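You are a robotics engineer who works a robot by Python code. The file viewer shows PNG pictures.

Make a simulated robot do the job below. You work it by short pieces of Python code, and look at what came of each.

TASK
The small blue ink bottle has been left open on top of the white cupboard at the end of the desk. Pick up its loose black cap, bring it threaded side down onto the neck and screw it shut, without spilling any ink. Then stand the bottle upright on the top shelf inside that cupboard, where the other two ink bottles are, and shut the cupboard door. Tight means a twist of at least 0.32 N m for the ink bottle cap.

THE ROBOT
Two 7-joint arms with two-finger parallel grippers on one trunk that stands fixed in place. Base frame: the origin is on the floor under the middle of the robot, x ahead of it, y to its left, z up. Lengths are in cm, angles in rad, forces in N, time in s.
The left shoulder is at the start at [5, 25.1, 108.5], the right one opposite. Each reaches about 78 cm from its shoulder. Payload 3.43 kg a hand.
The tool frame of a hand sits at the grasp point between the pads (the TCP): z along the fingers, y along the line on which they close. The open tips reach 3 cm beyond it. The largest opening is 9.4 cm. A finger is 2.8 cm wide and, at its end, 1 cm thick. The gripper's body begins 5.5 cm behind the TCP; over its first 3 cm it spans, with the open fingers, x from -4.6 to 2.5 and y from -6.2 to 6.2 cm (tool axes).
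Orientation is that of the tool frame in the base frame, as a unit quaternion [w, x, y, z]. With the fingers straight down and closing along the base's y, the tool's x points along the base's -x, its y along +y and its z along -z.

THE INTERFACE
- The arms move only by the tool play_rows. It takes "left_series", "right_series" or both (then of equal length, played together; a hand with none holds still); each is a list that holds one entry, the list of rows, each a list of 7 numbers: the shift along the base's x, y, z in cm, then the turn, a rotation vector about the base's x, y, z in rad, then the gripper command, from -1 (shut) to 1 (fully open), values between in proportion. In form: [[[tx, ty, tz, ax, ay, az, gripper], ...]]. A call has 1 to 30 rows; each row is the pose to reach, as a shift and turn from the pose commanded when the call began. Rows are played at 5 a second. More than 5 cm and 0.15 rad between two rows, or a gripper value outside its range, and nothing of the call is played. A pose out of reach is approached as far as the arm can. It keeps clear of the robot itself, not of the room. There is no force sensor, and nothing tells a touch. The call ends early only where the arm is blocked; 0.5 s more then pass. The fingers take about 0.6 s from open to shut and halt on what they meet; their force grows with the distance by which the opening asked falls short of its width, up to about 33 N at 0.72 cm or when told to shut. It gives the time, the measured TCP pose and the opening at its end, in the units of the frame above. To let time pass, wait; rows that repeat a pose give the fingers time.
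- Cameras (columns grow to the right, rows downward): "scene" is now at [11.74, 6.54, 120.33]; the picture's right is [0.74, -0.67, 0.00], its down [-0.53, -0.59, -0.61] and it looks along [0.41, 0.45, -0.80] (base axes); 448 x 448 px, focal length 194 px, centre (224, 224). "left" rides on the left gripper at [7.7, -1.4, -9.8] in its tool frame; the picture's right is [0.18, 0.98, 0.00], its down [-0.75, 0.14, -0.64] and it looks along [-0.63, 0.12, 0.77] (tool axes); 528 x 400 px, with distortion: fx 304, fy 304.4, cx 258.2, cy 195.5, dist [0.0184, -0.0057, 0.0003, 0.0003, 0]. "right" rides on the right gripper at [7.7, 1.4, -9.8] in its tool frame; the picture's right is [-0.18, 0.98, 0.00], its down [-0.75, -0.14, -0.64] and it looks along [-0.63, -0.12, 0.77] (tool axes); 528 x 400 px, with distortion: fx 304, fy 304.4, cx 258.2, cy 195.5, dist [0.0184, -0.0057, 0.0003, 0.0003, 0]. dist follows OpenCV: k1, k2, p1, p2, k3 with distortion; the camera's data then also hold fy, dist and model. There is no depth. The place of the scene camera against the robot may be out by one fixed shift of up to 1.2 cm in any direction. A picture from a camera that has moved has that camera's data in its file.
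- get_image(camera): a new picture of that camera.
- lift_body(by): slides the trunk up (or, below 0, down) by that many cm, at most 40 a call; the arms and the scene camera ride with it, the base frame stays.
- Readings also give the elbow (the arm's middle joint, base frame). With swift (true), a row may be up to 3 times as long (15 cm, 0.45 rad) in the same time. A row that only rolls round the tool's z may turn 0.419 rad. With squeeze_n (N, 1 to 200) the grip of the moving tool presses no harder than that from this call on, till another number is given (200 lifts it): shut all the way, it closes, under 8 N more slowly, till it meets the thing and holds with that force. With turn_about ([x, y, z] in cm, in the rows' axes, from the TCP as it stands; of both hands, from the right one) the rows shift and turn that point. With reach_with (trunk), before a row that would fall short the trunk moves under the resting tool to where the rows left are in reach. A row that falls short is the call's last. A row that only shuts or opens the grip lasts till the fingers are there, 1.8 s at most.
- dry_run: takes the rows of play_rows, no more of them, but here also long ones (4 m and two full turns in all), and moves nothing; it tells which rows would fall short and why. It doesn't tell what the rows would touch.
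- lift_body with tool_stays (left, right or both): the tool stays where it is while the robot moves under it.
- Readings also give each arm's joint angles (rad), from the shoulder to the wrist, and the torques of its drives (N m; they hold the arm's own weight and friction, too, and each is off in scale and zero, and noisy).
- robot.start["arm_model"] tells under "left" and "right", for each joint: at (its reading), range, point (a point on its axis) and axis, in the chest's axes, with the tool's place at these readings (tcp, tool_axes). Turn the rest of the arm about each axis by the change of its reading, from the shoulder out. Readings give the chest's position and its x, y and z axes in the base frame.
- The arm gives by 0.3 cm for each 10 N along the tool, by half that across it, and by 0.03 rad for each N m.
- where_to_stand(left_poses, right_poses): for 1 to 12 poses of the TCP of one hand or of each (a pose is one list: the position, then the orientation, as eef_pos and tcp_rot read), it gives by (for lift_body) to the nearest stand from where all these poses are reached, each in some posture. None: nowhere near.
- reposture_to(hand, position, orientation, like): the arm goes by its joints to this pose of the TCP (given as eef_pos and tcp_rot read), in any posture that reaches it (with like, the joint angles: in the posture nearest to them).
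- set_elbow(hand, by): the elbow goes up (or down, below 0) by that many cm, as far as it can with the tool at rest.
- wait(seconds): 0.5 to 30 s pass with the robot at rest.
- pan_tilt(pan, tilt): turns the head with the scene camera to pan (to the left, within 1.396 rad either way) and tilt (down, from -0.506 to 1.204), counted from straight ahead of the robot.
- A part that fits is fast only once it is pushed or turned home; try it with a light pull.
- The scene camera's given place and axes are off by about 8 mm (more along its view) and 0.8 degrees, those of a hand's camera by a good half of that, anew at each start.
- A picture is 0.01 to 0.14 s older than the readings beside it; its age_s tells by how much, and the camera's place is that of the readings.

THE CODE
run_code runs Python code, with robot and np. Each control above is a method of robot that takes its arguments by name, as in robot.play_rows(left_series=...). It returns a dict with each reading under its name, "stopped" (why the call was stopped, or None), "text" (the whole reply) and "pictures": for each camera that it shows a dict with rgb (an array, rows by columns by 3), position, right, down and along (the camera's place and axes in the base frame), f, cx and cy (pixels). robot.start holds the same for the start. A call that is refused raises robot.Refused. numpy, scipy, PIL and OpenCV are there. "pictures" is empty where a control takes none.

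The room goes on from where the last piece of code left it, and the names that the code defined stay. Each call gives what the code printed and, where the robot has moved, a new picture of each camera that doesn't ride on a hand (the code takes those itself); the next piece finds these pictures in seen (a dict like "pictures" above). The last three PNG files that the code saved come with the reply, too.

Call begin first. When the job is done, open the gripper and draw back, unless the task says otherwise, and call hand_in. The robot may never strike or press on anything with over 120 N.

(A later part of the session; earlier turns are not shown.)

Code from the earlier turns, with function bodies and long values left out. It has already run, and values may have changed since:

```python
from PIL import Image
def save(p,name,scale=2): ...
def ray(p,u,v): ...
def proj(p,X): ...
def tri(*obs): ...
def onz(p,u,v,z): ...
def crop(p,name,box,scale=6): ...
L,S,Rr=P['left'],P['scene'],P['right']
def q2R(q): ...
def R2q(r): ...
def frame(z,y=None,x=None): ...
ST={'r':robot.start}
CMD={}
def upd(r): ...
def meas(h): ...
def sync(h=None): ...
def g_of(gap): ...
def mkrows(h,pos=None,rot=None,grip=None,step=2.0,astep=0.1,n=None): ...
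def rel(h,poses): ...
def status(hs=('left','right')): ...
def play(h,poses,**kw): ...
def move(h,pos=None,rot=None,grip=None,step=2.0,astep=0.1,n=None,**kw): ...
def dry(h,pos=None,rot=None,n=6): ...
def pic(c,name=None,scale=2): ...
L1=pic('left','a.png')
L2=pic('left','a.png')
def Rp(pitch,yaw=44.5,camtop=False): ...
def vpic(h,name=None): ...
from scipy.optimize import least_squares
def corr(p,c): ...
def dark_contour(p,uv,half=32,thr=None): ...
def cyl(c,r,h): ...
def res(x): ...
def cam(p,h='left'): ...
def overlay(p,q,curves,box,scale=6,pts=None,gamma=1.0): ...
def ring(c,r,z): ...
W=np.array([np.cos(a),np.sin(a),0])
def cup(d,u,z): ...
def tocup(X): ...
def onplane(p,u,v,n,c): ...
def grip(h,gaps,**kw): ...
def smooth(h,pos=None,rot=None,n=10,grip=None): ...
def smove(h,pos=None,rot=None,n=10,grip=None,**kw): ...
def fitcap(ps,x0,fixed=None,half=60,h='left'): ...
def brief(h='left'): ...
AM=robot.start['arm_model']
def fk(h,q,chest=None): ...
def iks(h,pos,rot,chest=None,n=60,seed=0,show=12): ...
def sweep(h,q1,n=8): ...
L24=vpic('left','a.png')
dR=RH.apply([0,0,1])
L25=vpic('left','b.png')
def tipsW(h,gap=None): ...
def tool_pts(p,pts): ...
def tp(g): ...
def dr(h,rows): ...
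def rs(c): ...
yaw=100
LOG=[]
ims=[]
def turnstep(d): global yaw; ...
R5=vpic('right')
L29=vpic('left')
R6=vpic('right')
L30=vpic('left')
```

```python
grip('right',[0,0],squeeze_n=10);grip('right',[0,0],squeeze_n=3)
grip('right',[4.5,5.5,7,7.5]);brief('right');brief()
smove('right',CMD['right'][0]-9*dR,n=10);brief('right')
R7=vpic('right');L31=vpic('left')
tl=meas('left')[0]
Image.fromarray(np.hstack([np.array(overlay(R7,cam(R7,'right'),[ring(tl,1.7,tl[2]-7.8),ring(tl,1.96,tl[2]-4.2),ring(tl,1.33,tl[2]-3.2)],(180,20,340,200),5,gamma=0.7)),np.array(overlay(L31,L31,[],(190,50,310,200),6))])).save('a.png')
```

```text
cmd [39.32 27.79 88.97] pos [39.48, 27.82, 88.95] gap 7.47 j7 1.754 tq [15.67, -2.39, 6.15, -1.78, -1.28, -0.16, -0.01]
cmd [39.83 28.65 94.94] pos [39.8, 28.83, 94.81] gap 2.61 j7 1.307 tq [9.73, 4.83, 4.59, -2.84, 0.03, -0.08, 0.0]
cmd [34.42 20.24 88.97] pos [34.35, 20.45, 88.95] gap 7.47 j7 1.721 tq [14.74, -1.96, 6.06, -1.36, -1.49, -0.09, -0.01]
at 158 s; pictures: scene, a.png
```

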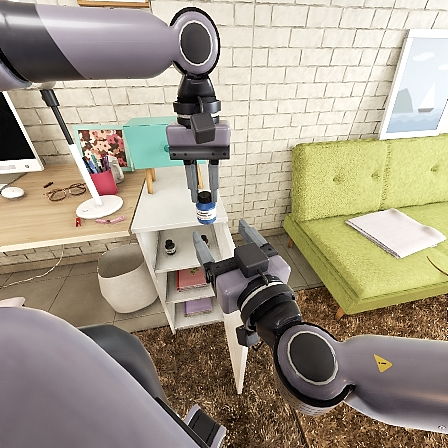

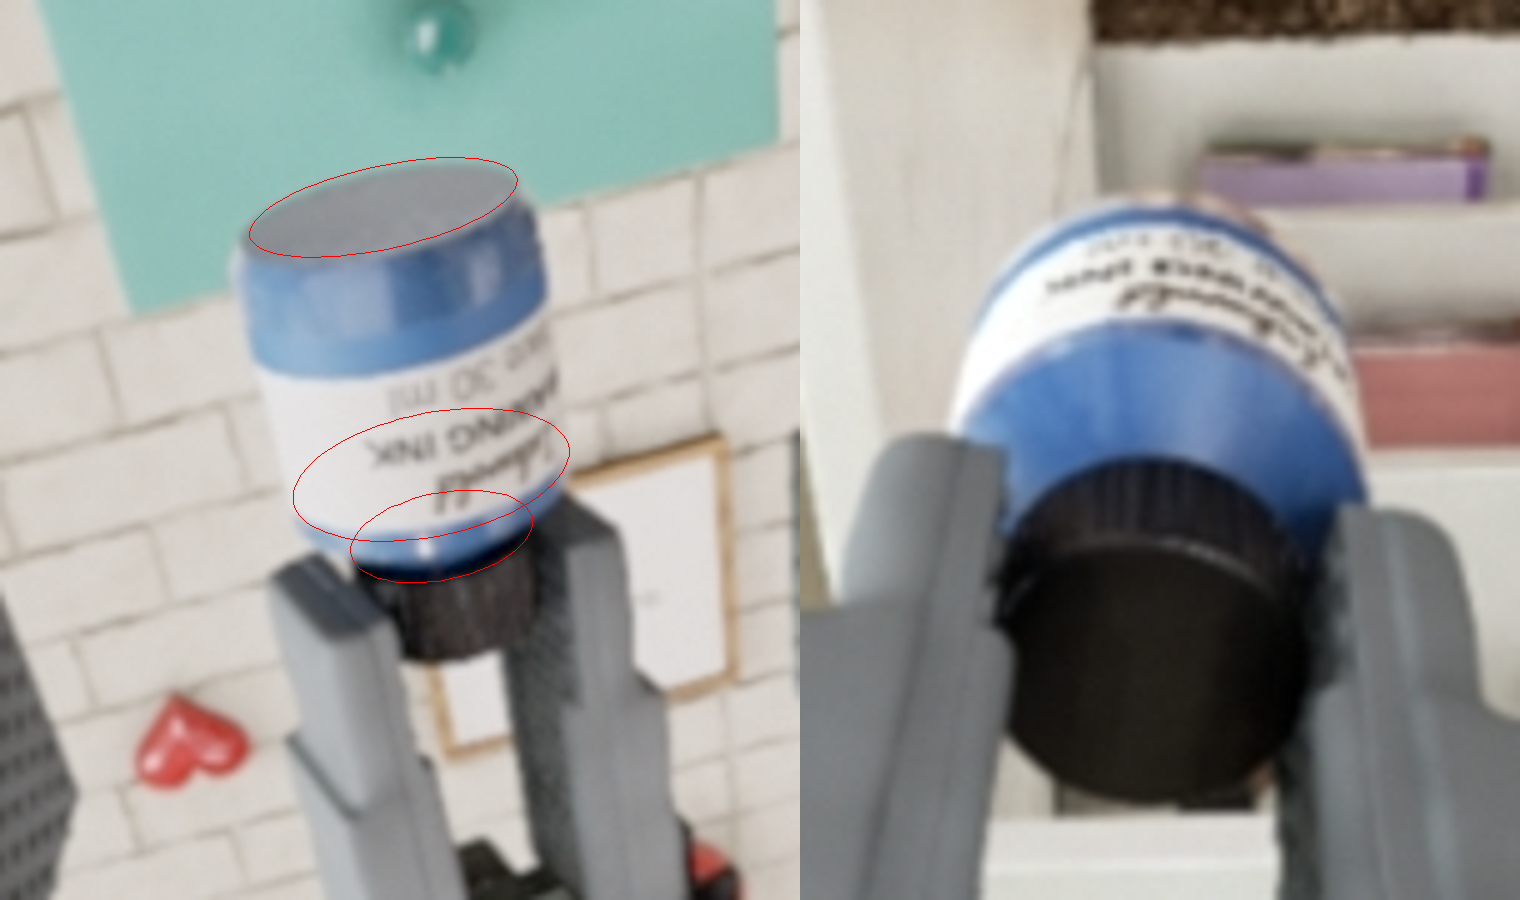

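```python
smove('right',[38,-2,92],Rp(0,35),n=14);brief('right')
for n,ob in dict(shelfR=[(L,256,136.5),(L1,190,56),(L2,179,26)],shelfL=[(L,361,71),(L1,353,83),(L2,381,61)],shelf2R=[(L,255,99),(L1,207,25)]).items():
    X,e=tri(*[(cam(p),u,v) for p,u,v in ob]);print(n,tocup(X),e)
smove('left',[38,36,95],Rp(90,45),n=8)
L32=vpic('left','a.png')
upd(robot.pan_tilt(pan=0.75,tilt=0.62));S6=pic('scene');crop(S6,'b.png',(150,170,310,400),5)
```

```text
cmd [38. -2. 92.] pos [38.13, -1.92, 91.68] gap 7.47 j7 1.684 tq [13.3, -1.17, 5.02, -0.94, -1.55, -0.21, -0.04]
shelfR [ 3.14 -1.61 50.08] [0.14, 0.03, 0.17]
shelfL [  2.5  -27.81  51.39] [0.04, 0.05, 0.03]
shelf2R [ 2.98 -1.5  27.98] [0.06, 0.06]
at 165 s; pictures: scene, a.png, b.png
```

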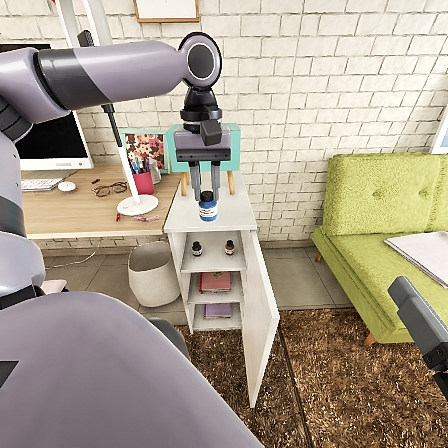

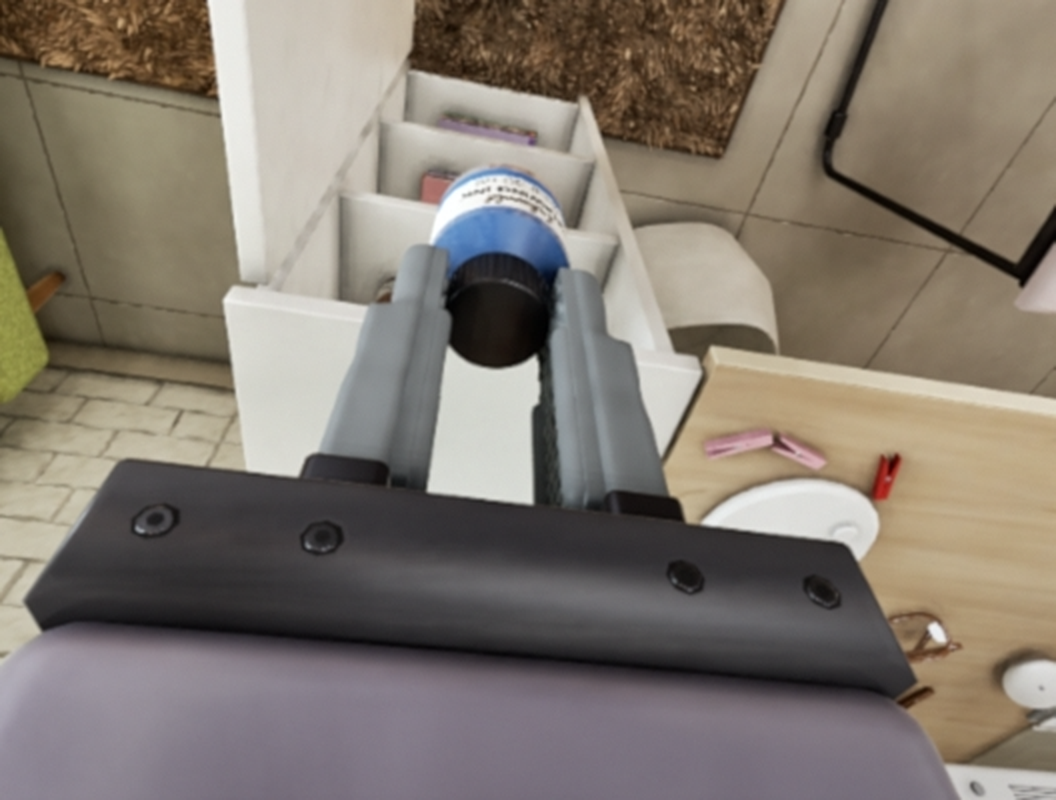

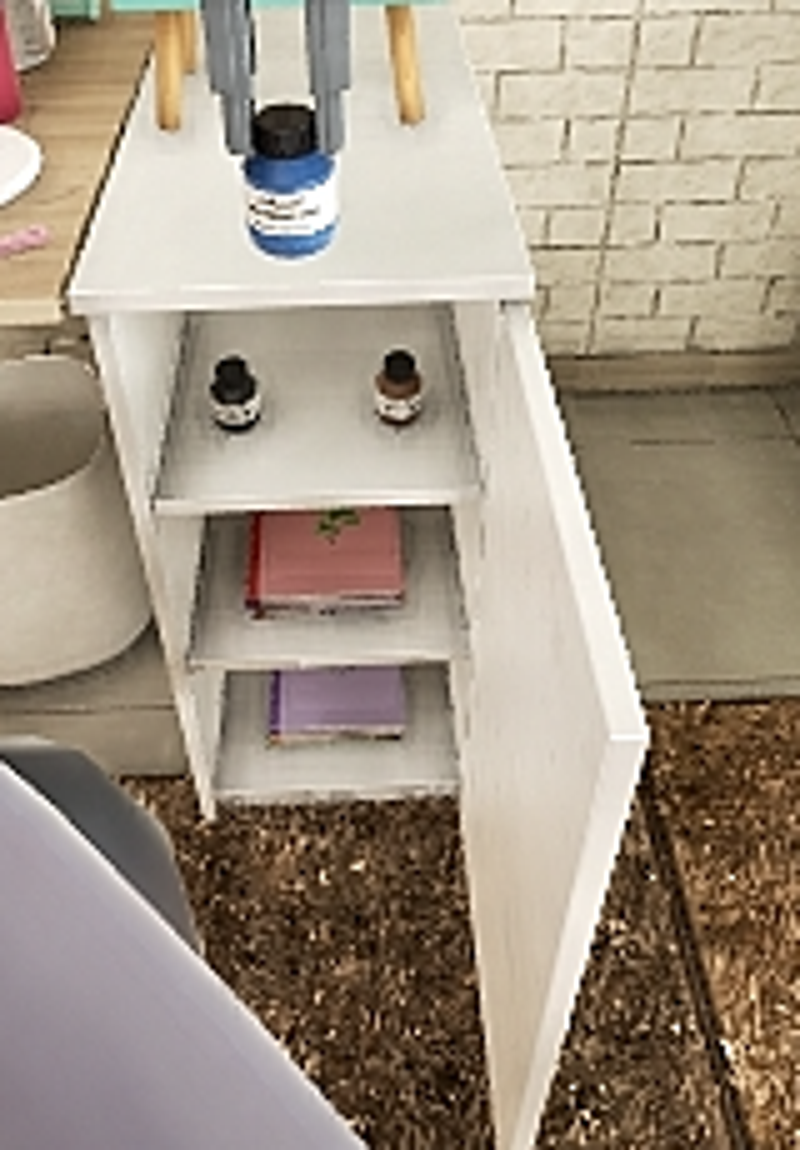

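```python
Bt=cup(4.8,-15,0)
smove('left',[Bt[0],Bt[1],90],Rp(90,45),n=14);brief()
smove('left',[Bt[0],Bt[1],83.3],n=8);brief()
for z in (82.9,82.7,82.55,82.4):
    smove('left',[Bt[0],Bt[1],z],n=2);brief()
L33=vpic('left','a.png')
Rs=Rp(33,45);zs=Rs.apply([0,0,1])
for P_,ch in ((cup(4.8,-15,77.4)-1.3*zs,96.5),(cup(10.5,-15,54.4)-1.3*zs,96.5),(cup(10.5,-15,54.4)-1.3*zs,84),(cup(-8,-15,56.4)-1.3*zs,84)):
    print(P_.round(1),ch);o=iks('left',P_,Rs,chest=[0,0,ch],n=24,show=10)
```

```text
cmd [50.21 49.4  90.  ] pos [49.94, 49.37, 89.91] gap 2.61 j7 0.777 tq [12.61, 6.11, 4.08, -2.38, -0.02, -0.01, 0.01]
cmd [50.21 49.4  83.3 ] pos [50.08, 49.4, 83.11] gap 2.61 j7 0.803 tq [12.45, 5.27, 4.2, -2.21, 0.01, -0.04, -0.02]
cmd [50.21 49.4  82.9 ] pos [50.16, 49.49, 82.81] gap 2.61 j7 0.803 tq [12.48, 5.14, 4.22, -2.21, 0.01, -0.03, -0.01]
cmd [50.21 49.4  82.7 ] pos [50.26, 49.32, 82.53] gap 2.61 j7 0.803 tq [12.49, 5.18, 4.2, -2.02, -0.01, -0.02, 0.01]
cmd [50.21 49.4  82.55] pos [50.32, 49.35, 82.44] gap 2.61 j7 0.803 tq [12.48, 5.12, 4.19, -2.11, 0.0, 0.0, 0.02]
cmd [50.21 49.4  82.4 ] pos [50.18, 49.45, 82.26] gap 2.61 j7 0.805 tq [11.67, 6.04, 3.93, -1.97, 0.07, 0.08, 0.02]
[49.4 48.6 78.1] 96.5
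0.57 [ 1.66  1.28 -1.95  1.95  0.45 -1.33  1.76] elb [15. 53. 97.]
0.53 [ 0.31  0.35  0.18  1.95 -0.24 -1.47  0.54] elb [15. 36. 71.]
0.52 [ 0.31  0.41  0.14  1.95 -0.21 -1.49  0.59] elb [15. 37. 71.]
0.14 [ 1.42  1.29 -1.67  1.95 -2.72  1.36 -1.45] elb [15. 53. 95.]
0.07 [ 0.37  0.15  0.31  1.95  2.79  1.41 -2.81] elb [17. 30. 70.]
0.07 [ 2.09 -0.24  2.49  1.95  0.09 -0.47 -2.35] elb [ 31.  19. 110.]
0.06 [ 0.87  1.26 -1.03  1.95 -2.8   1.42 -1.61] elb [14. 53. 90.]
0.04 [ 2.12  1.15 -2.52  1.95 -2.61  1.23 -1.2 ] elb [ 17.  52. 102.]
0.0 [ 1.94 -0.4   2.29  1.95 -0.19 -0.48 -1.87] elb [ 32.  15. 105.]
0.0 [-0.76  2.56 -0.03  1.95  0.65 -0.87  2.53] elb [ 24.  41. 113.]
[53.5 52.7 55.1] 96.5
0.99 [ 0.31  0.59 -0.34  1.16 -0.32 -0.83  1.32] elb [14. 41. 73.]
0.37 [ 1.22  0.82 -2.2   1.16  0.21 -0.87  2.32] elb [25. 46. 88.]
0.26 [ 1.22 -0.14  2.2   1.16  0.47 -0.36 -2.17] elb [32. 23. 85.]
0.21 [ 1.12 -0.19  2.02  1.16  0.34 -0.31 -1.87] elb [31. 21. 83.]
0.03 [ 0.49 -0.1   0.85  1.16  2.57  0.46 -2.97] elb [20. 24. 71.]
0.02 [ 0.79 -0.24  1.41  1.16  2.85  0.3   2.48] elb [26. 20. 76.]
0.01 [ 1.34  0.74 -2.46  1.16 -2.85  0.84 -0.67] elb [27. 44. 90.]
0.01 [ 1.09 -0.21  1.96  1.16 -2.85  0.3   1.38] elb [31. 21. 82.]
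0.0 [ 1.32  0.75 -2.43  1.16 -2.86  0.85 -0.69] elb [27. 45. 89.]
0.0 [ 1.09 -0.21  1.95  1.16 -2.86  0.3   1.39] elb [31. 21. 82.]
[53.5 52.7 55.1] 84
0.73 [ 1.3   1.12 -1.83  1.55  0.3  -1.06  1.87] elb [19. 51. 80.]
0.37 [ 0.45 -0.03  0.6   1.55 -0.45 -0.92  0.18] elb [19. 25. 58.]
0.13 [ 1.53 -0.27  2.15  1.55 -0.07 -0.43 -1.75] elb [34. 19. 82.]
0.1 [ 0.37  0.12  0.42  1.55  2.76  0.99 -2.76] elb [17. 30. 57.]
0.08 [ 1.73 -0.08  2.48  1.55  0.25 -0.46 -2.42] elb [35. 24. 87.]
0.05 [ 1.47  1.09 -2.07  1.55 -2.81  1.03 -1.17] elb [20. 51. 82.]
0.02 [ 1.77 -0.03  2.54  1.55 -2.84  0.48  0.6 ] elb [35. 25. 88.]
0.02 [ 1.11 -0.39  1.57  1.55  2.7   0.55  2.28] elb [30. 16. 71.]
0.01 [ 1.77 -0.02  2.55  1.55  0.31 -0.48 -2.57] elb [35. 25. 88.]
0.01 [ 1.26  1.13 -1.77  1.55 -2.86  1.07 -1.29] elb [19. 51. 79.]
[40.4 39.6 57.1] 84
0.28 [ 0.7   1.18 -1.26  2.23  0.05 -1.68  1.89] elb [14. 52. 74.]
0.28 [ 0.68  1.18 -1.25  2.23  0.05 -1.68  1.88] elb [14. 52. 74.]
0.28 [-0.11 -0.05  0.15  2.23 -0.57 -1.26  0.54] elb [ 4. 24. 54.]
0.28 [-0.07  0.64 -0.24  2.23 -0.33 -1.58  1.19] elb [ 5. 43. 60.]
0.17 [-0.07 -0.23  0.25  2.23 -0.6  -1.15  0.37] elb [ 5. 19. 55.]
0.01 [ 1.68  1.05 -2.39  2.23 -2.85  1.61 -0.81] elb [21. 50. 84.]
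0.0 [ 1.65  1.07 -2.36  2.23 -2.86  1.61 -0.83] elb [21. 51. 84.]
0.0 [ 1.64  1.07 -2.35  2.23 -2.86  1.61 -0.84] elb [21. 51. 84.]
0.0 [-0.04  0.74 -0.32  2.23  2.86  1.61 -1.86] elb [ 6. 45. 61.]
at 173 s; pictures: scene, a.png
```

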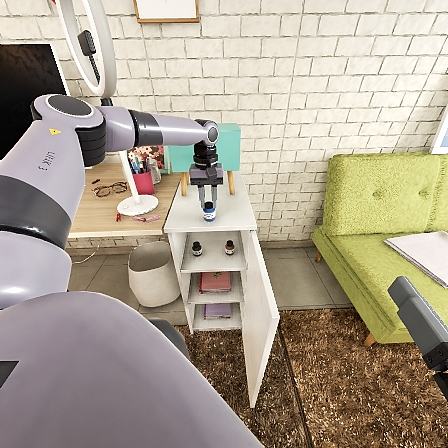

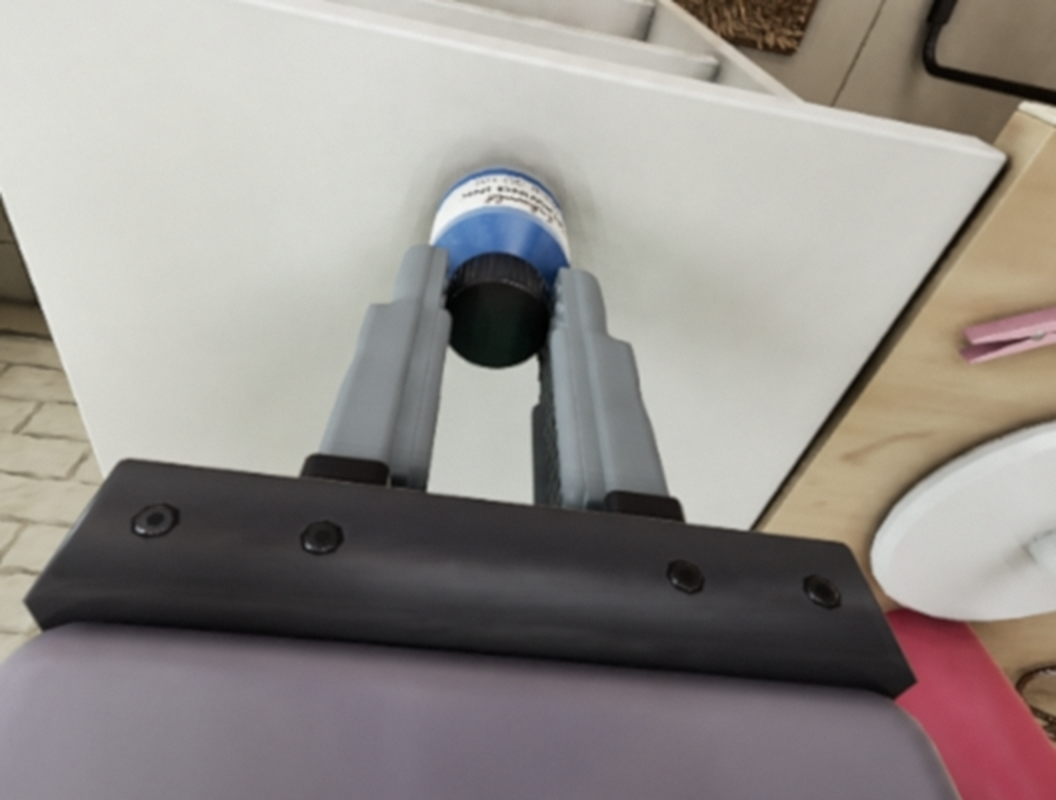

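```python
smove('left',[Bt[0],Bt[1],82.3],n=2);brief()
grip('left',[0,0],squeeze_n=6)
grip('left',[3.2,4,5,5]);brief()
L34=vpic('left')
smove('left',[Bt[0],Bt[1],90],n=8)
L35=vpic('left')
smove('left',[41,39,93],Rp(70,45),n=12,grip=g_of(7))
L36=vpic('left','a.png');status(['left'])
Pre=cup(-8,-15,88)
o=iks('left',Pre,Rs,n=30,show=10)
```

```text
cmd [50.21 49.4  82.3 ] pos [50.2, 49.47, 82.26] gap 2.61 j7 0.801 tq [10.89, 5.9, 3.59, -2.1, -0.04, 0.32, -0.01]
cmd [50.21 49.4  82.3 ] pos [50.26, 49.52, 82.16] gap 4.96 j7 0.801 tq [12.41, 5.11, 4.04, -2.19, 0.01, -0.08, -0.01]
left pos [40.98, 39.03, 92.92] q [0.161, -0.378, 0.909, 0.067] gap 6.98 
   j [-0.428, 2.058, 0.686, 1.974, 1.705, -1.538, 1.461] elb [12.78, 50.63, 109.92] 
   tq [7.84, 7.6, 4.73, -2.5, -0.25, -0.03, -0.06]
chest [0.03, 0.01, 96.75] t 180.1
0.12 [ 2.02  1.3  -1.99  2.39  0.7  -1.76  1.79] elb [ 14.  53. 100.]
0.12 [ 1.37  1.3  -1.28  2.39 -2.54  1.87 -1.5 ] elb [15. 53. 95.]
0.08 [-1.07  1.85  1.1   2.39 -2.43  1.75 -1.34] elb [ 14.  53. 101.]
0.03 [-0.33  2.54  0.09  2.39  0.94 -1.15  2.34] elb [ 15.  42. 119.]
0.01 [ 0.47  0.04  0.15  2.39  2.57  1.89 -3.  ] elb [20. 27. 71.]
0.0 [-1.15  1.84  1.18  2.39  0.7  -1.77  1.78] elb [ 14.  53. 100.]
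at 180 s; pictures: scene, a.png
```

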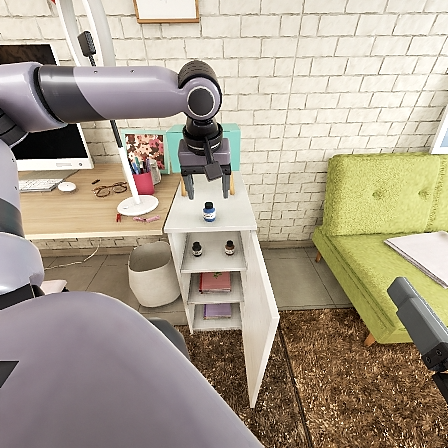

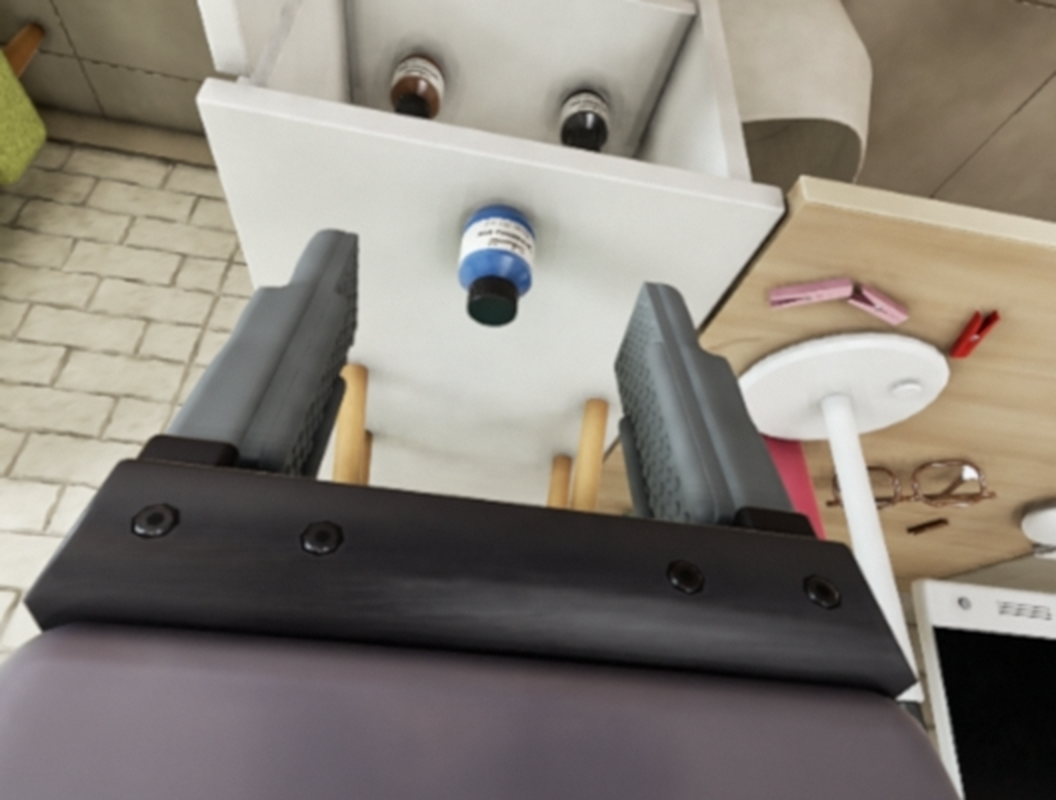

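```python
Pre=np.array([41,39,93.]);Rpre=Rp(55,45)
o=iks('left',Pre,Rpre,n=30,show=10)
def iknear(h,pos,rot,q0,chest=None):
    rg=np.array(AM[h]['range']);q0=np.array(q0)
    def rs(q):
        p,r,_=fk(h,q,chest);return np.r_[p-pos,30*(r*rot.inv()).as_rotvec(),0.1*(q-q0)]
    return least_squares(rs,np.clip(q0,rg[:,0]+1e-3,rg[:,1]-1e-3),bounds=(rg[:,0],rg[:,1])).x
q1=iknear('left',Pre,Rpre,[2.2,1.2,-2.0,2.1,1.2,-1.7,1.6]);print(q1.round(2))
sweep('left',q1,10)
```

```text
0.36 [-0.36  2.07  0.61  2.16  1.45 -1.5   1.64] elb [ 12.  51. 110.]
0.34 [-0.64  1.95  0.96  2.16  1.37 -1.67  1.61] elb [ 13.  52. 106.]
0.25 [ 2.27  1.23 -1.91  2.16  1.31 -1.76  1.59] elb [ 14.  53. 104.]
0.2 [-0.14  2.37  0.24  2.16 -1.52  1.16 -1.49] elb [ 10.  46. 118.]
0.13 [ 1.91  1.25 -1.5   2.16  1.24 -1.88  1.55] elb [ 16.  53. 101.]
0.11 [-0.12  2.45  0.18  2.16  1.67 -1.08  1.64] elb [ 10.  44. 120.]
0.08 [ 1.75  1.24 -1.32  2.16 -1.93  1.93 -1.61] elb [16. 53. 99.]
0.06 [ 1.69  1.23 -1.26  2.16 -1.94  1.95 -1.61] elb [16. 53. 99.]
0.01 [-0.1   2.56  0.1   2.16 -1.41  0.96 -1.51] elb [  9.  41. 121.]
[ 2.28  1.23 -1.93  2.16  1.32 -1.76  1.59]
tip [42. 40. 90.] cam [ 34.  32. 100.] wrist [ 36.  34. 111.] elb [ 13.  51. 110.]
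tip [39. 45. 91.] cam [ 32.  35. 100.] wrist [ 34.  39. 111.] elb [  9.  52. 109.]
tip [37. 48. 90.] cam [31. 38. 99.] wrist [ 32.  42. 110.] elb [  6.  53. 107.]
tip [36. 49. 88.] cam [30. 40. 98.] wrist [ 31.  44. 109.] elb [  4.  54. 104.]
tip [36. 49. 86.] cam [30. 40. 97.] wrist [ 30.  45. 107.] elb [  4.  55. 101.]
tip [37. 47. 85.] cam [30. 39. 95.] wrist [ 31.  44. 106.] elb [ 5. 55. 99.]
tip [38. 45. 84.] cam [31. 37. 95.] wrist [ 32.  42. 105.] elb [ 7. 55. 97.]
tip [39. 43. 85.] cam [32. 35. 95.] wrist [ 33.  40. 105.] elb [10. 55. 97.]
tip [41. 41. 86.] cam [32. 33. 95.] wrist [ 34.  37. 106.] elb [12. 54. 98.]
tip [42. 40. 88.] cam [32. 31. 96.] wrist [ 34.  34. 107.] elb [ 14.  53. 101.]
tip [42. 40. 91.] cam [33. 31. 97.] wrist [ 33.  31. 109.] elb [ 14.  53. 104.]
at 180 s; pictures: none, as the robot has not moved
```

```python
r=upd(robot.reposture_to(hand='left',position=list(map(float,Pre)),orientation=R2q(Rpre),like=list(map(float,q1))));print(r['stopped'])
sync('left');status(['left'])
L37=vpic('left','a.png')
Gt=np.array([50.2,49.45,74.6+2.7]);Tt=Gt-1.3*zs
dry('left',Tt-8*zs,Rs)
dry('left',cup(-9,-15,72),Rs)
```

```text
None
left pos [41.02, 38.88, 93.06] q [0.276, -0.366, 0.881, 0.116] gap 6.98 
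   j [1.307, 1.189, -0.883, 2.178, 1.08, -2.03, 1.487] elb [17.47, 52.43, 96.62] 
   tq [8.42, 2.67, 4.29, -0.48, -0.54, 0.05, -0.06]
chest [-0.02, -0.0, 98.61] t 185.4
every row is in reach
every row is in reach
at 185 s; pictures: scene, a.png
```

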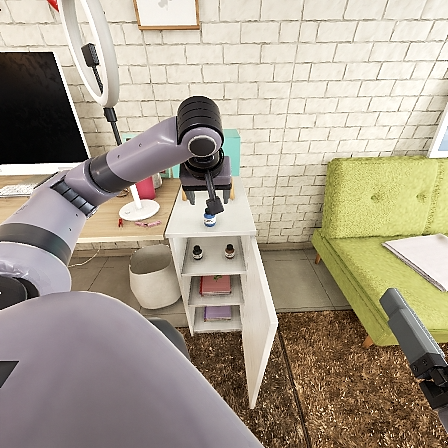

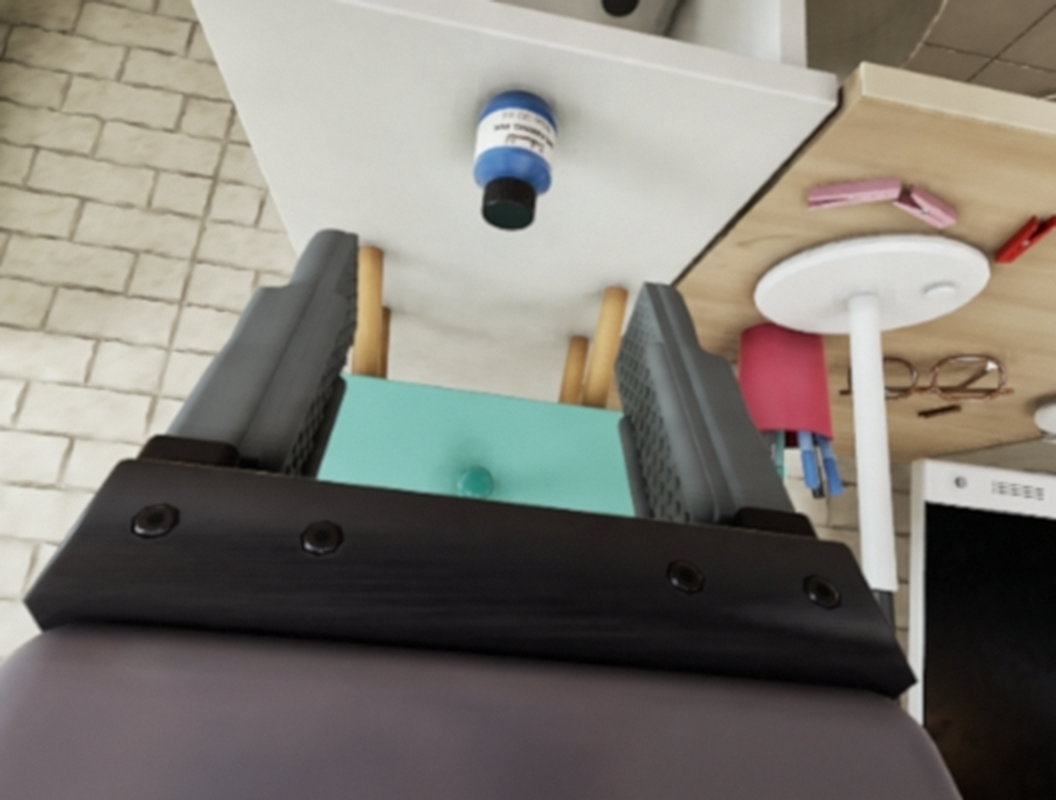

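```python
print('seat corner',tri((cam(L24),470,185),(cam(L25),393,226)),'fur',tri((cam(L24),500,275),(cam(L25),487,247)), 'back',tri((cam(L24),510,165),(cam(L25),426,210)))
smove('left',cup(-8,-15,82),Rs,n=10);status(['left'])
L38=vpic('left')
smove('left',cup(-8,-15,68),Rs,n=10);status(['left'])
L39=vpic('left','a.png')
smove('left',cup(-5,-15,60),Rs,n=8);status(['left'])
L40=vpic('left','b.png')
```

```text
seat corner (array([-12.32,  67.92,  45.87]), [0.09, 0.09]) fur (array([ 86.35,  14.86, 128.51]), [10.03, 10.03]) back (array([-18.99,  61.15,  43.68]), [0.16, 0.16])
left pos [41.23, 40.39, 81.95] q [0.44, -0.336, 0.813, 0.182] gap 6.98 
   j [1.004, 1.283, -1.25, 2.356, 0.333, -1.766, 1.763] elb [14.11, 53.15, 94.29] 
   tq [7.42, 3.86, 4.38, 1.55, -0.91, -0.18, 0.02]
chest [-0.09, -0.09, 99.25] t 187.7
left pos [41.19, 40.48, 67.95] q [0.44, -0.336, 0.813, 0.182] gap 6.98 
   j [0.77, 1.147, -1.449, 2.096, 0.014, -1.581, 1.998] elb [14.94, 51.6, 89.33] 
   tq [7.4, 5.02, 4.05, 2.82, -0.85, -0.5, 0.01]
chest [0.15, -0.03, 99.01] t 190.1
left pos [43.24, 42.62, 59.93] q [0.44, -0.336, 0.813, 0.182] gap 6.98 
   j [0.672, 1.028, -1.468, 1.78, -0.087, -1.382, 2.082] elb [15.41, 49.53, 86.03] 
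   tq [8.09, 5.77, 3.82, 2.61, -0.8, -0.44, 0.01]
chest [0.15, -0.03, 99.01] t 191.9
at 192 s; pictures: scene, a.png, b.png
```

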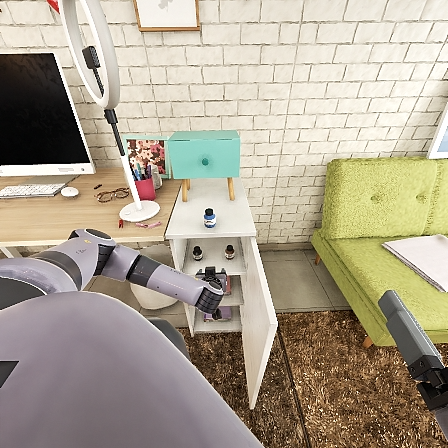

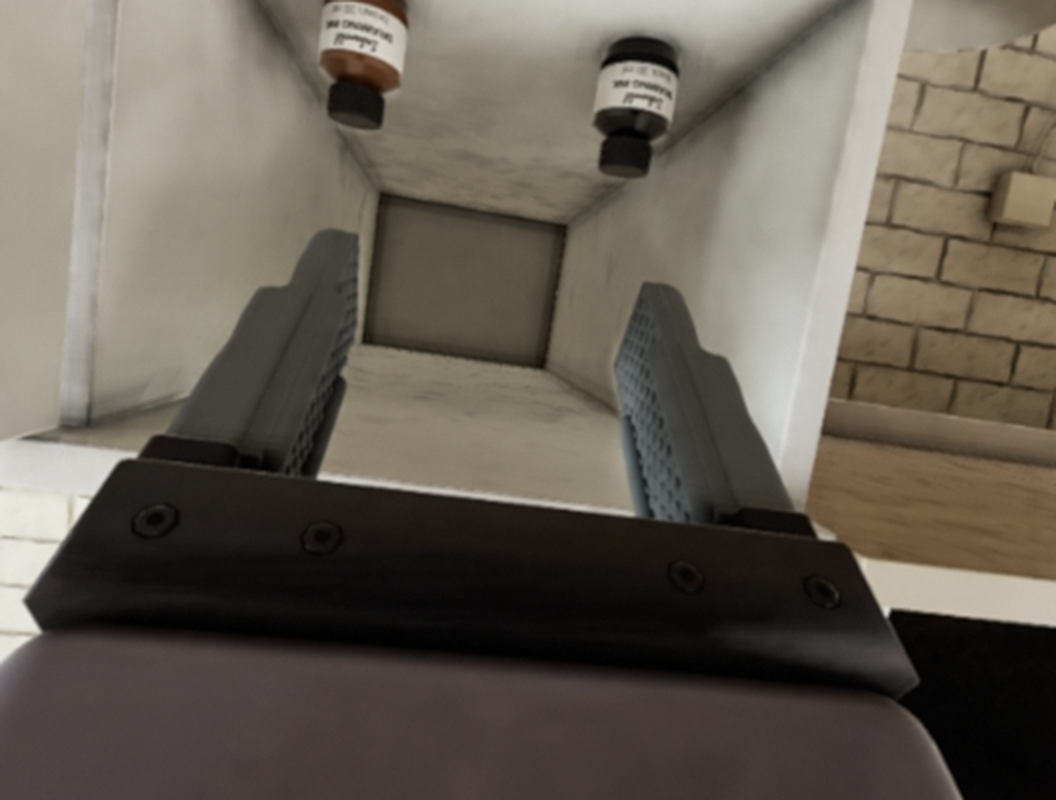

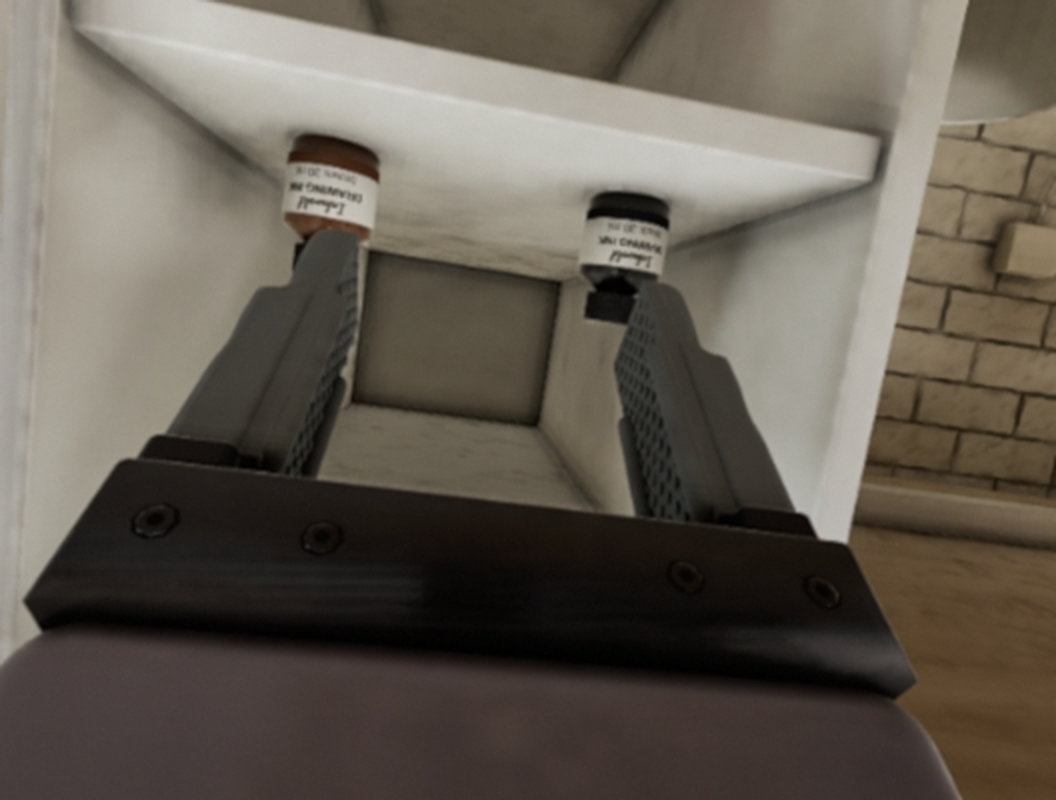

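```python
q39,q40=cam(L39),cam(L40)
for n,ob in dict(shelfRtop=[(L40,38.5,15),(L1,190,58),(L2,179,28)],shelfLtop=[(L40,436,90.5),(L1,352,85),(L2,380,63)],
  shelfRbot=[(L40,38.5,-4),(L1,190,55.5),(L2,179,25)],shelfLbot=[(L40,439,68),(L1,353,82),(L2,381,60)],
  blackbase=[(L40,314,96.5),(L39,321,19)],blackcap=[(L40,305,160),(L39,312,84.5)],brownlabel=[(L40,167,82),(L39,183.5,1)]).items():
    X,e=tri(*[(cam(p),u,v) for p,u,v in ob]);print(n,tocup(X),e)
for zz in (51.5,52,52.5,53): print(zz,tocup(onz(q40,167,67,zz)),tocup(onz(q40,314,96.5,zz)),tocup(onz(q39,321,19,zz)))
print('top underside',tocup(onplane(q39,230,243,W,cup(0,0,0))))
```

```text
shelfRtop [ 2.86 -1.81 51.88] [0.13, 0.12, 0.02]
shelfLtop [  2.63 -27.68  51.8 ] [0.17, 0.13, 0.04]
shelfRbot [ 2.82 -1.66 50.81] [0.03, 0.1, 0.07]
shelfLbot [  2.67 -28.04  50.31] [0.25, 0.05, 0.2]
blackbase [ 10.44 -21.33  51.8 ] [0.05, 0.05]
blackcap [ 12.02 -21.91  57.67] [0.06, 0.06]
brownlabel [10.16 -8.04 52.93] [0.03, 0.03]
51.5 [10.89 -7.71 51.5 ] [ 11.77 -21.61  51.5 ] [ 11.07 -21.53  51.5 ]
52 [ 8.84 -8.16 52.  ] [  9.65 -21.08  52.  ] [ 10.01 -21.29  52.  ]
52.5 [ 6.79 -8.61 52.5 ] [  7.54 -20.56  52.5 ] [  8.95 -21.04  52.5 ]
53 [ 4.74 -9.07 53.  ] [  5.43 -20.03  53.  ] [  7.89 -20.8   53.  ]
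top underside [ -0.   -15.13  72.63]
at 192 s; pictures: none, as the robot has not moved
```

```python
smove('left',cup(-8,-15,62),Rs,n=4)
smove('left',cup(-8,-15,84),Rs,n=14)
smove('left',Tt-7*zs,Rs,n=7);brief()
L41=vpic('left')
q=cam(L41);Bc=Gt[:2]
u,v=proj(q,[*Bc,77.5])[0].astype(int)
overlay(L41,q,[ring(Bc,1.96,74.9),ring(Bc,1.96,78.3),ring(Bc,1.33,80.5)],(u-70,v-70,u+70,v+70),6).save('a.png')
X,e=tri((cam(L36),246.5,153.5),(cam(L37),254.5,106.5));print(X,e)
```

```text
cmd [45.28 44.53 81.82] pos [45.14, 44.66, 81.72] gap 6.98 j7 1.662 tq [7.84, 5.48, 4.99, 1.58, -0.94, -0.08, 0.01]
[49.62 48.97 80.76] [0.04, 0.04]
at 198 s; pictures: scene, a.png
```

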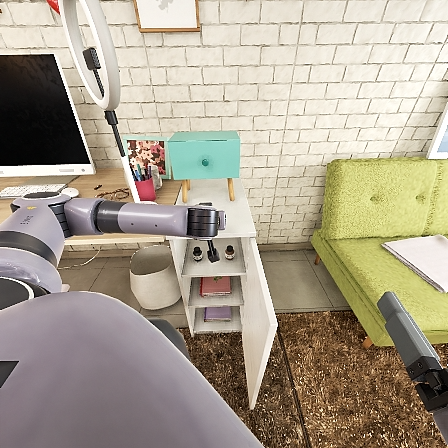

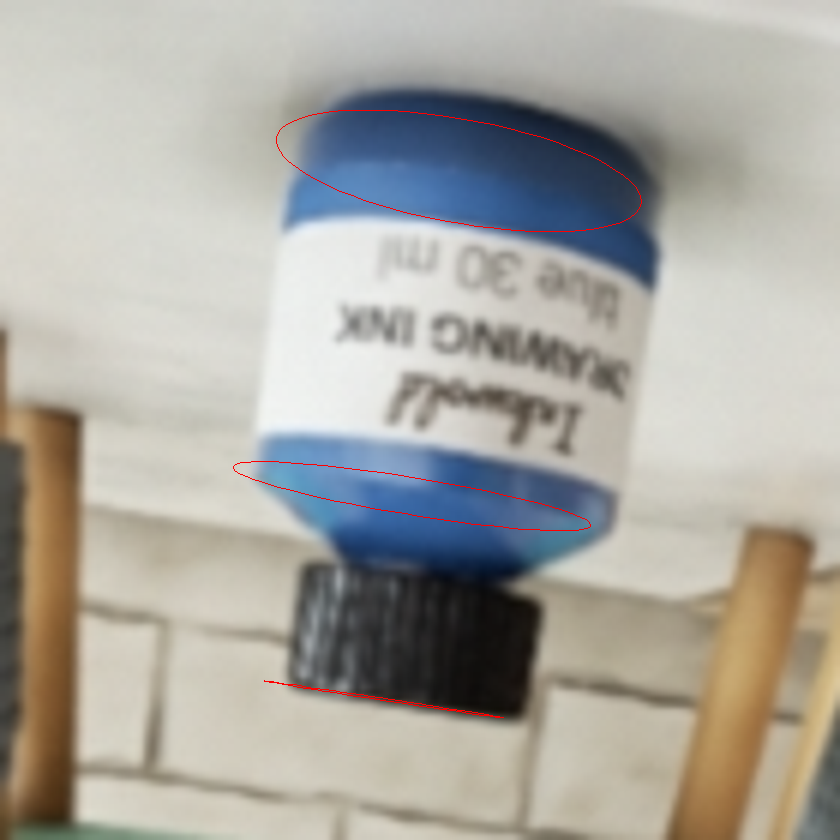

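```python
Tt2=Tt+0.05*Rs.apply([0,1,0])+[0,0,0.1]
smove('left',Tt2,Rs,n=9);brief()
L42=vpic('left')
grip('left',[5.6,4.8],squeeze_n=7)
grip('left',[0,0,0],squeeze_n=7);brief()
grip('left',[0,0],squeeze_n=22);brief()
L43=vpic('left')
Tgrab=meas('left')[0]
smove('left',Tt2+[0,0,2.5],n=6);brief()
L44=vpic('left')
Image.fromarray(np.hstack([np.array(overlay(p,p,[],(150,70,360,270),2)) for p in (L42,L43,L44)])).save('a.png')
```

```text
cmd [49.39 48.71 78.11] pos [49.33, 48.79, 78.12] gap 6.98 j7 1.642 tq [8.77, 5.73, 5.3, 1.84, -0.98, -0.2, 0.04]
cmd [49.39 48.71 78.11] pos [49.31, 48.8, 78.16] gap 3.94 j7 1.642 tq [9.19, 5.29, 5.35, 1.52, -0.87, -0.14, 0.01]
cmd [49.39 48.71 78.11] pos [49.31, 48.8, 78.16] gap 3.9 j7 1.642 tq [9.17, 5.31, 5.38, 1.46, -0.87, -0.18, 0.0]
cmd [49.39 48.71 80.61] pos [49.38, 48.77, 80.38] gap 3.9 j7 1.59 tq [9.91, 5.67, 5.91, 1.58, -0.98, -0.13, -0.02]
at 206 s; pictures: scene, a.png
```

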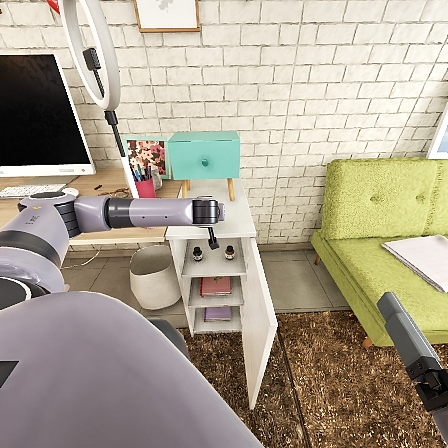

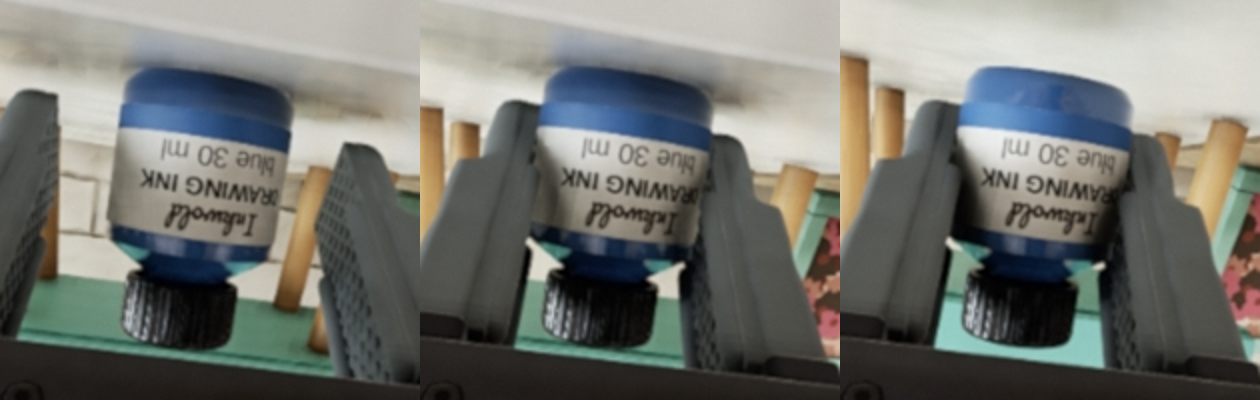

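```python
smove('left',cup(-8,-14.8,80.6),Rs,n=11);brief()
smove('left',cup(-8,-14.8,57.4),Rs,n=18);brief()
smove('left',cup(-1,-14.8,57.4),Rs,n=8);status(['left'])
L45=vpic('left','a.png')
dry('left',cup(8.9,-14.8,55.3),Rs)
```

```text
cmd [41.3  40.21 80.6 ] pos [41.28, 40.33, 80.61] gap 3.9 j7 1.772 tq [7.48, 4.37, 4.58, 2.1, -1.08, -0.33, 0.02]
cmd [41.3  40.21 57.4 ] pos [41.27, 40.38, 57.24] gap 3.9 j7 2.159 tq [8.16, 5.97, 3.61, 2.95, -0.88, -0.54, 0.03]
left pos [46.23, 45.15, 57.28] q [0.443, -0.335, 0.811, 0.183] gap 3.9 
   j [0.679, 0.962, -1.464, 1.559, -0.096, -1.227, 2.089] elb [17.12, 48.27, 84.71] 
   tq [9.77, 6.33, 4.14, 2.19, -0.88, -0.5, 0.0]
chest [0.08, 0.04, 99.42] t 214.5
every row is in reach
at 215 s; pictures: scene, a.png
```

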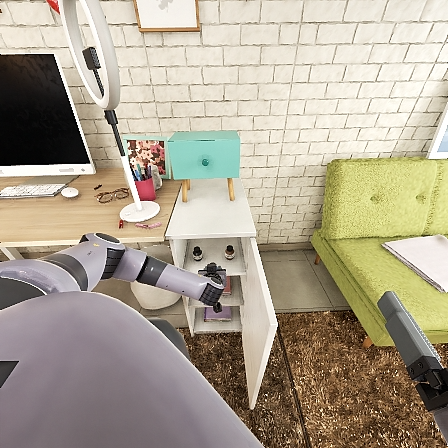

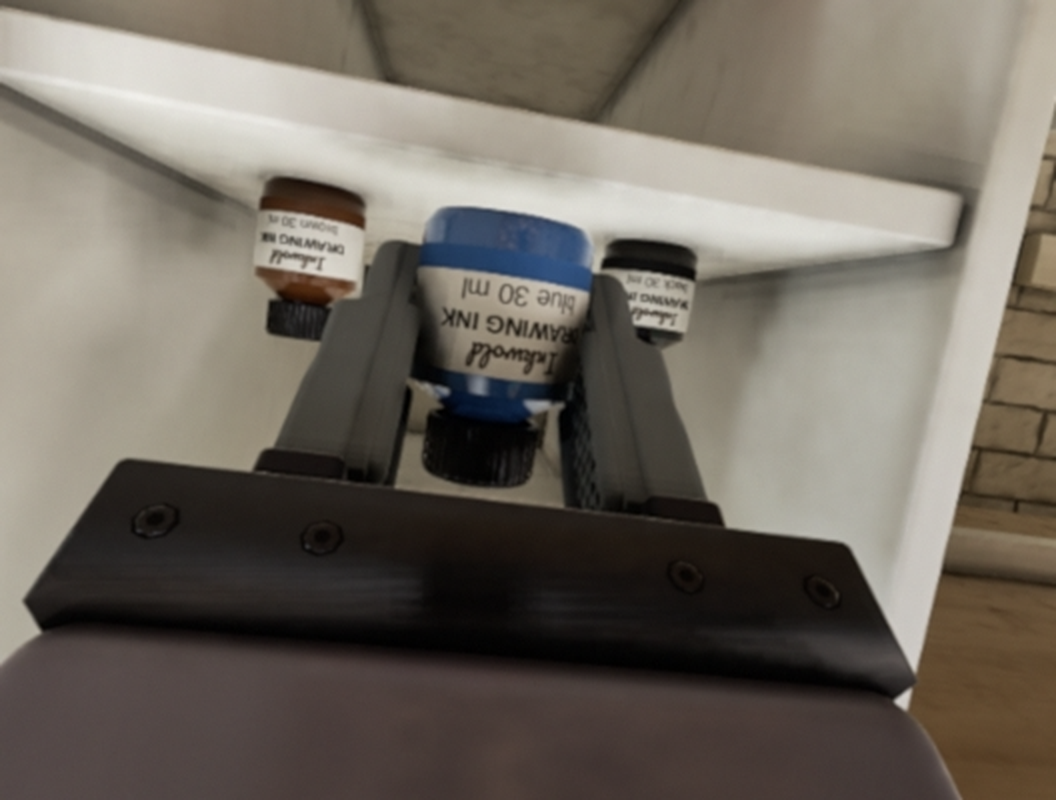

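```python
smove('left',cup(5,-14.75,56.9),Rs,n=8);brief()
smove('left',cup(8.9,-14.75,56.6),Rs,n=7);brief()
L46=vpic('left')
for z in (55.9,55.6,55.45):
    smove('left',cup(8.9,-14.75,z),Rs,n=3);brief()
L47=vpic('left','a.png');status(['left'])
```

```text
cmd [50.53 49.37 56.9 ] pos [50.44, 49.48, 56.73] gap 3.9 j7 2.035 tq [11.02, 5.97, 4.3, 1.28, -0.85, -0.43, -0.05]
cmd [53.28 52.12 56.6 ] pos [53.37, 52.06, 56.43] gap 3.9 j7 1.984 tq [11.97, 6.21, 4.03, 0.99, -0.73, -0.55, -0.03]
cmd [53.28 52.12 55.9 ] pos [53.16, 52.23, 55.91] gap 3.9 j7 1.997 tq [11.29, 5.94, 3.76, 0.83, -0.8, -0.44, 0.03]
cmd [53.28 52.12 55.6 ] pos [53.32, 52.4, 55.61] gap 3.9 j7 1.998 tq [11.13, 6.02, 3.82, 0.81, -0.81, -0.41, 0.05]
cmd [53.28 52.12 55.45] pos [53.32, 52.18, 55.47] gap 3.9 j7 2.002 tq [10.33, 5.63, 3.47, 0.63, -0.56, -0.26, -0.02]
left pos [53.32, 52.18, 55.47] q [0.443, -0.335, 0.811, 0.184] gap 3.9 
   j [0.764, 0.833, -1.438, 1.075, -0.04, -0.876, 2.002] elb [20.19, 45.76, 83.88] 
   tq [10.33, 5.63, 3.47, 0.63, -0.56, -0.26, -0.02]
chest [0.04, 0.05, 99.21] t 220.9
at 221 s; pictures: scene, a.png
```

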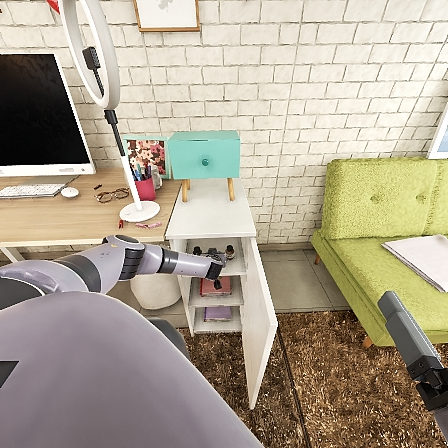

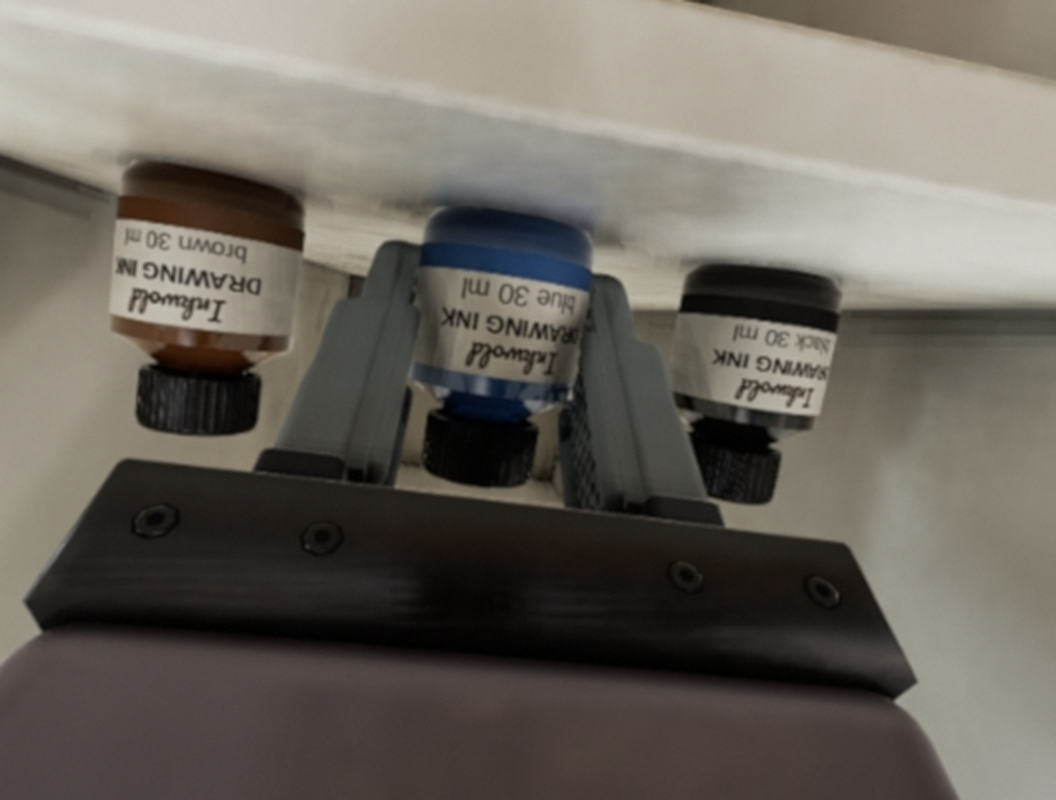

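```python
smove('left',cup(8.9,-14.75,55.35),Rs,n=2);brief()
grip('left',[0,0],squeeze_n=5)
grip('left',[4.4,5.0,5.4,5.4]);brief()
L48=vpic('left')
smove('left',cup(4,-14.75,56.2),Rs,n=7);brief()
L49=vpic('left','a.png')
smove('left',cup(-7,-14.75,59),Rs,n=9);brief()
L50=vpic('left','b.png')
```

```text
cmd [53.28 52.12 55.35] pos [53.33, 52.17, 55.46] gap 3.9 j7 2.0 tq [9.85, 5.02, 3.0, 1.73, -0.18, 0.07, -0.01]
cmd [53.28 52.12 55.35] pos [53.37, 52.27, 55.19] gap 5.42 j7 2.014 tq [11.54, 5.46, 3.41, 0.82, -0.62, -0.44, 0.0]
cmd [49.82 48.66 56.2 ] pos [49.85, 48.66, 56.16] gap 5.42 j7 2.049 tq [9.78, 6.41, 3.89, 1.42, -0.72, -0.51, 0.02]
cmd [42.04 40.88 59.  ] pos [42.06, 40.93, 58.86] gap 5.42 j7 2.117 tq [8.58, 6.06, 3.82, 3.27, -0.67, -0.58, -0.06]
at 227 s; pictures: scene, a.png, b.png
```

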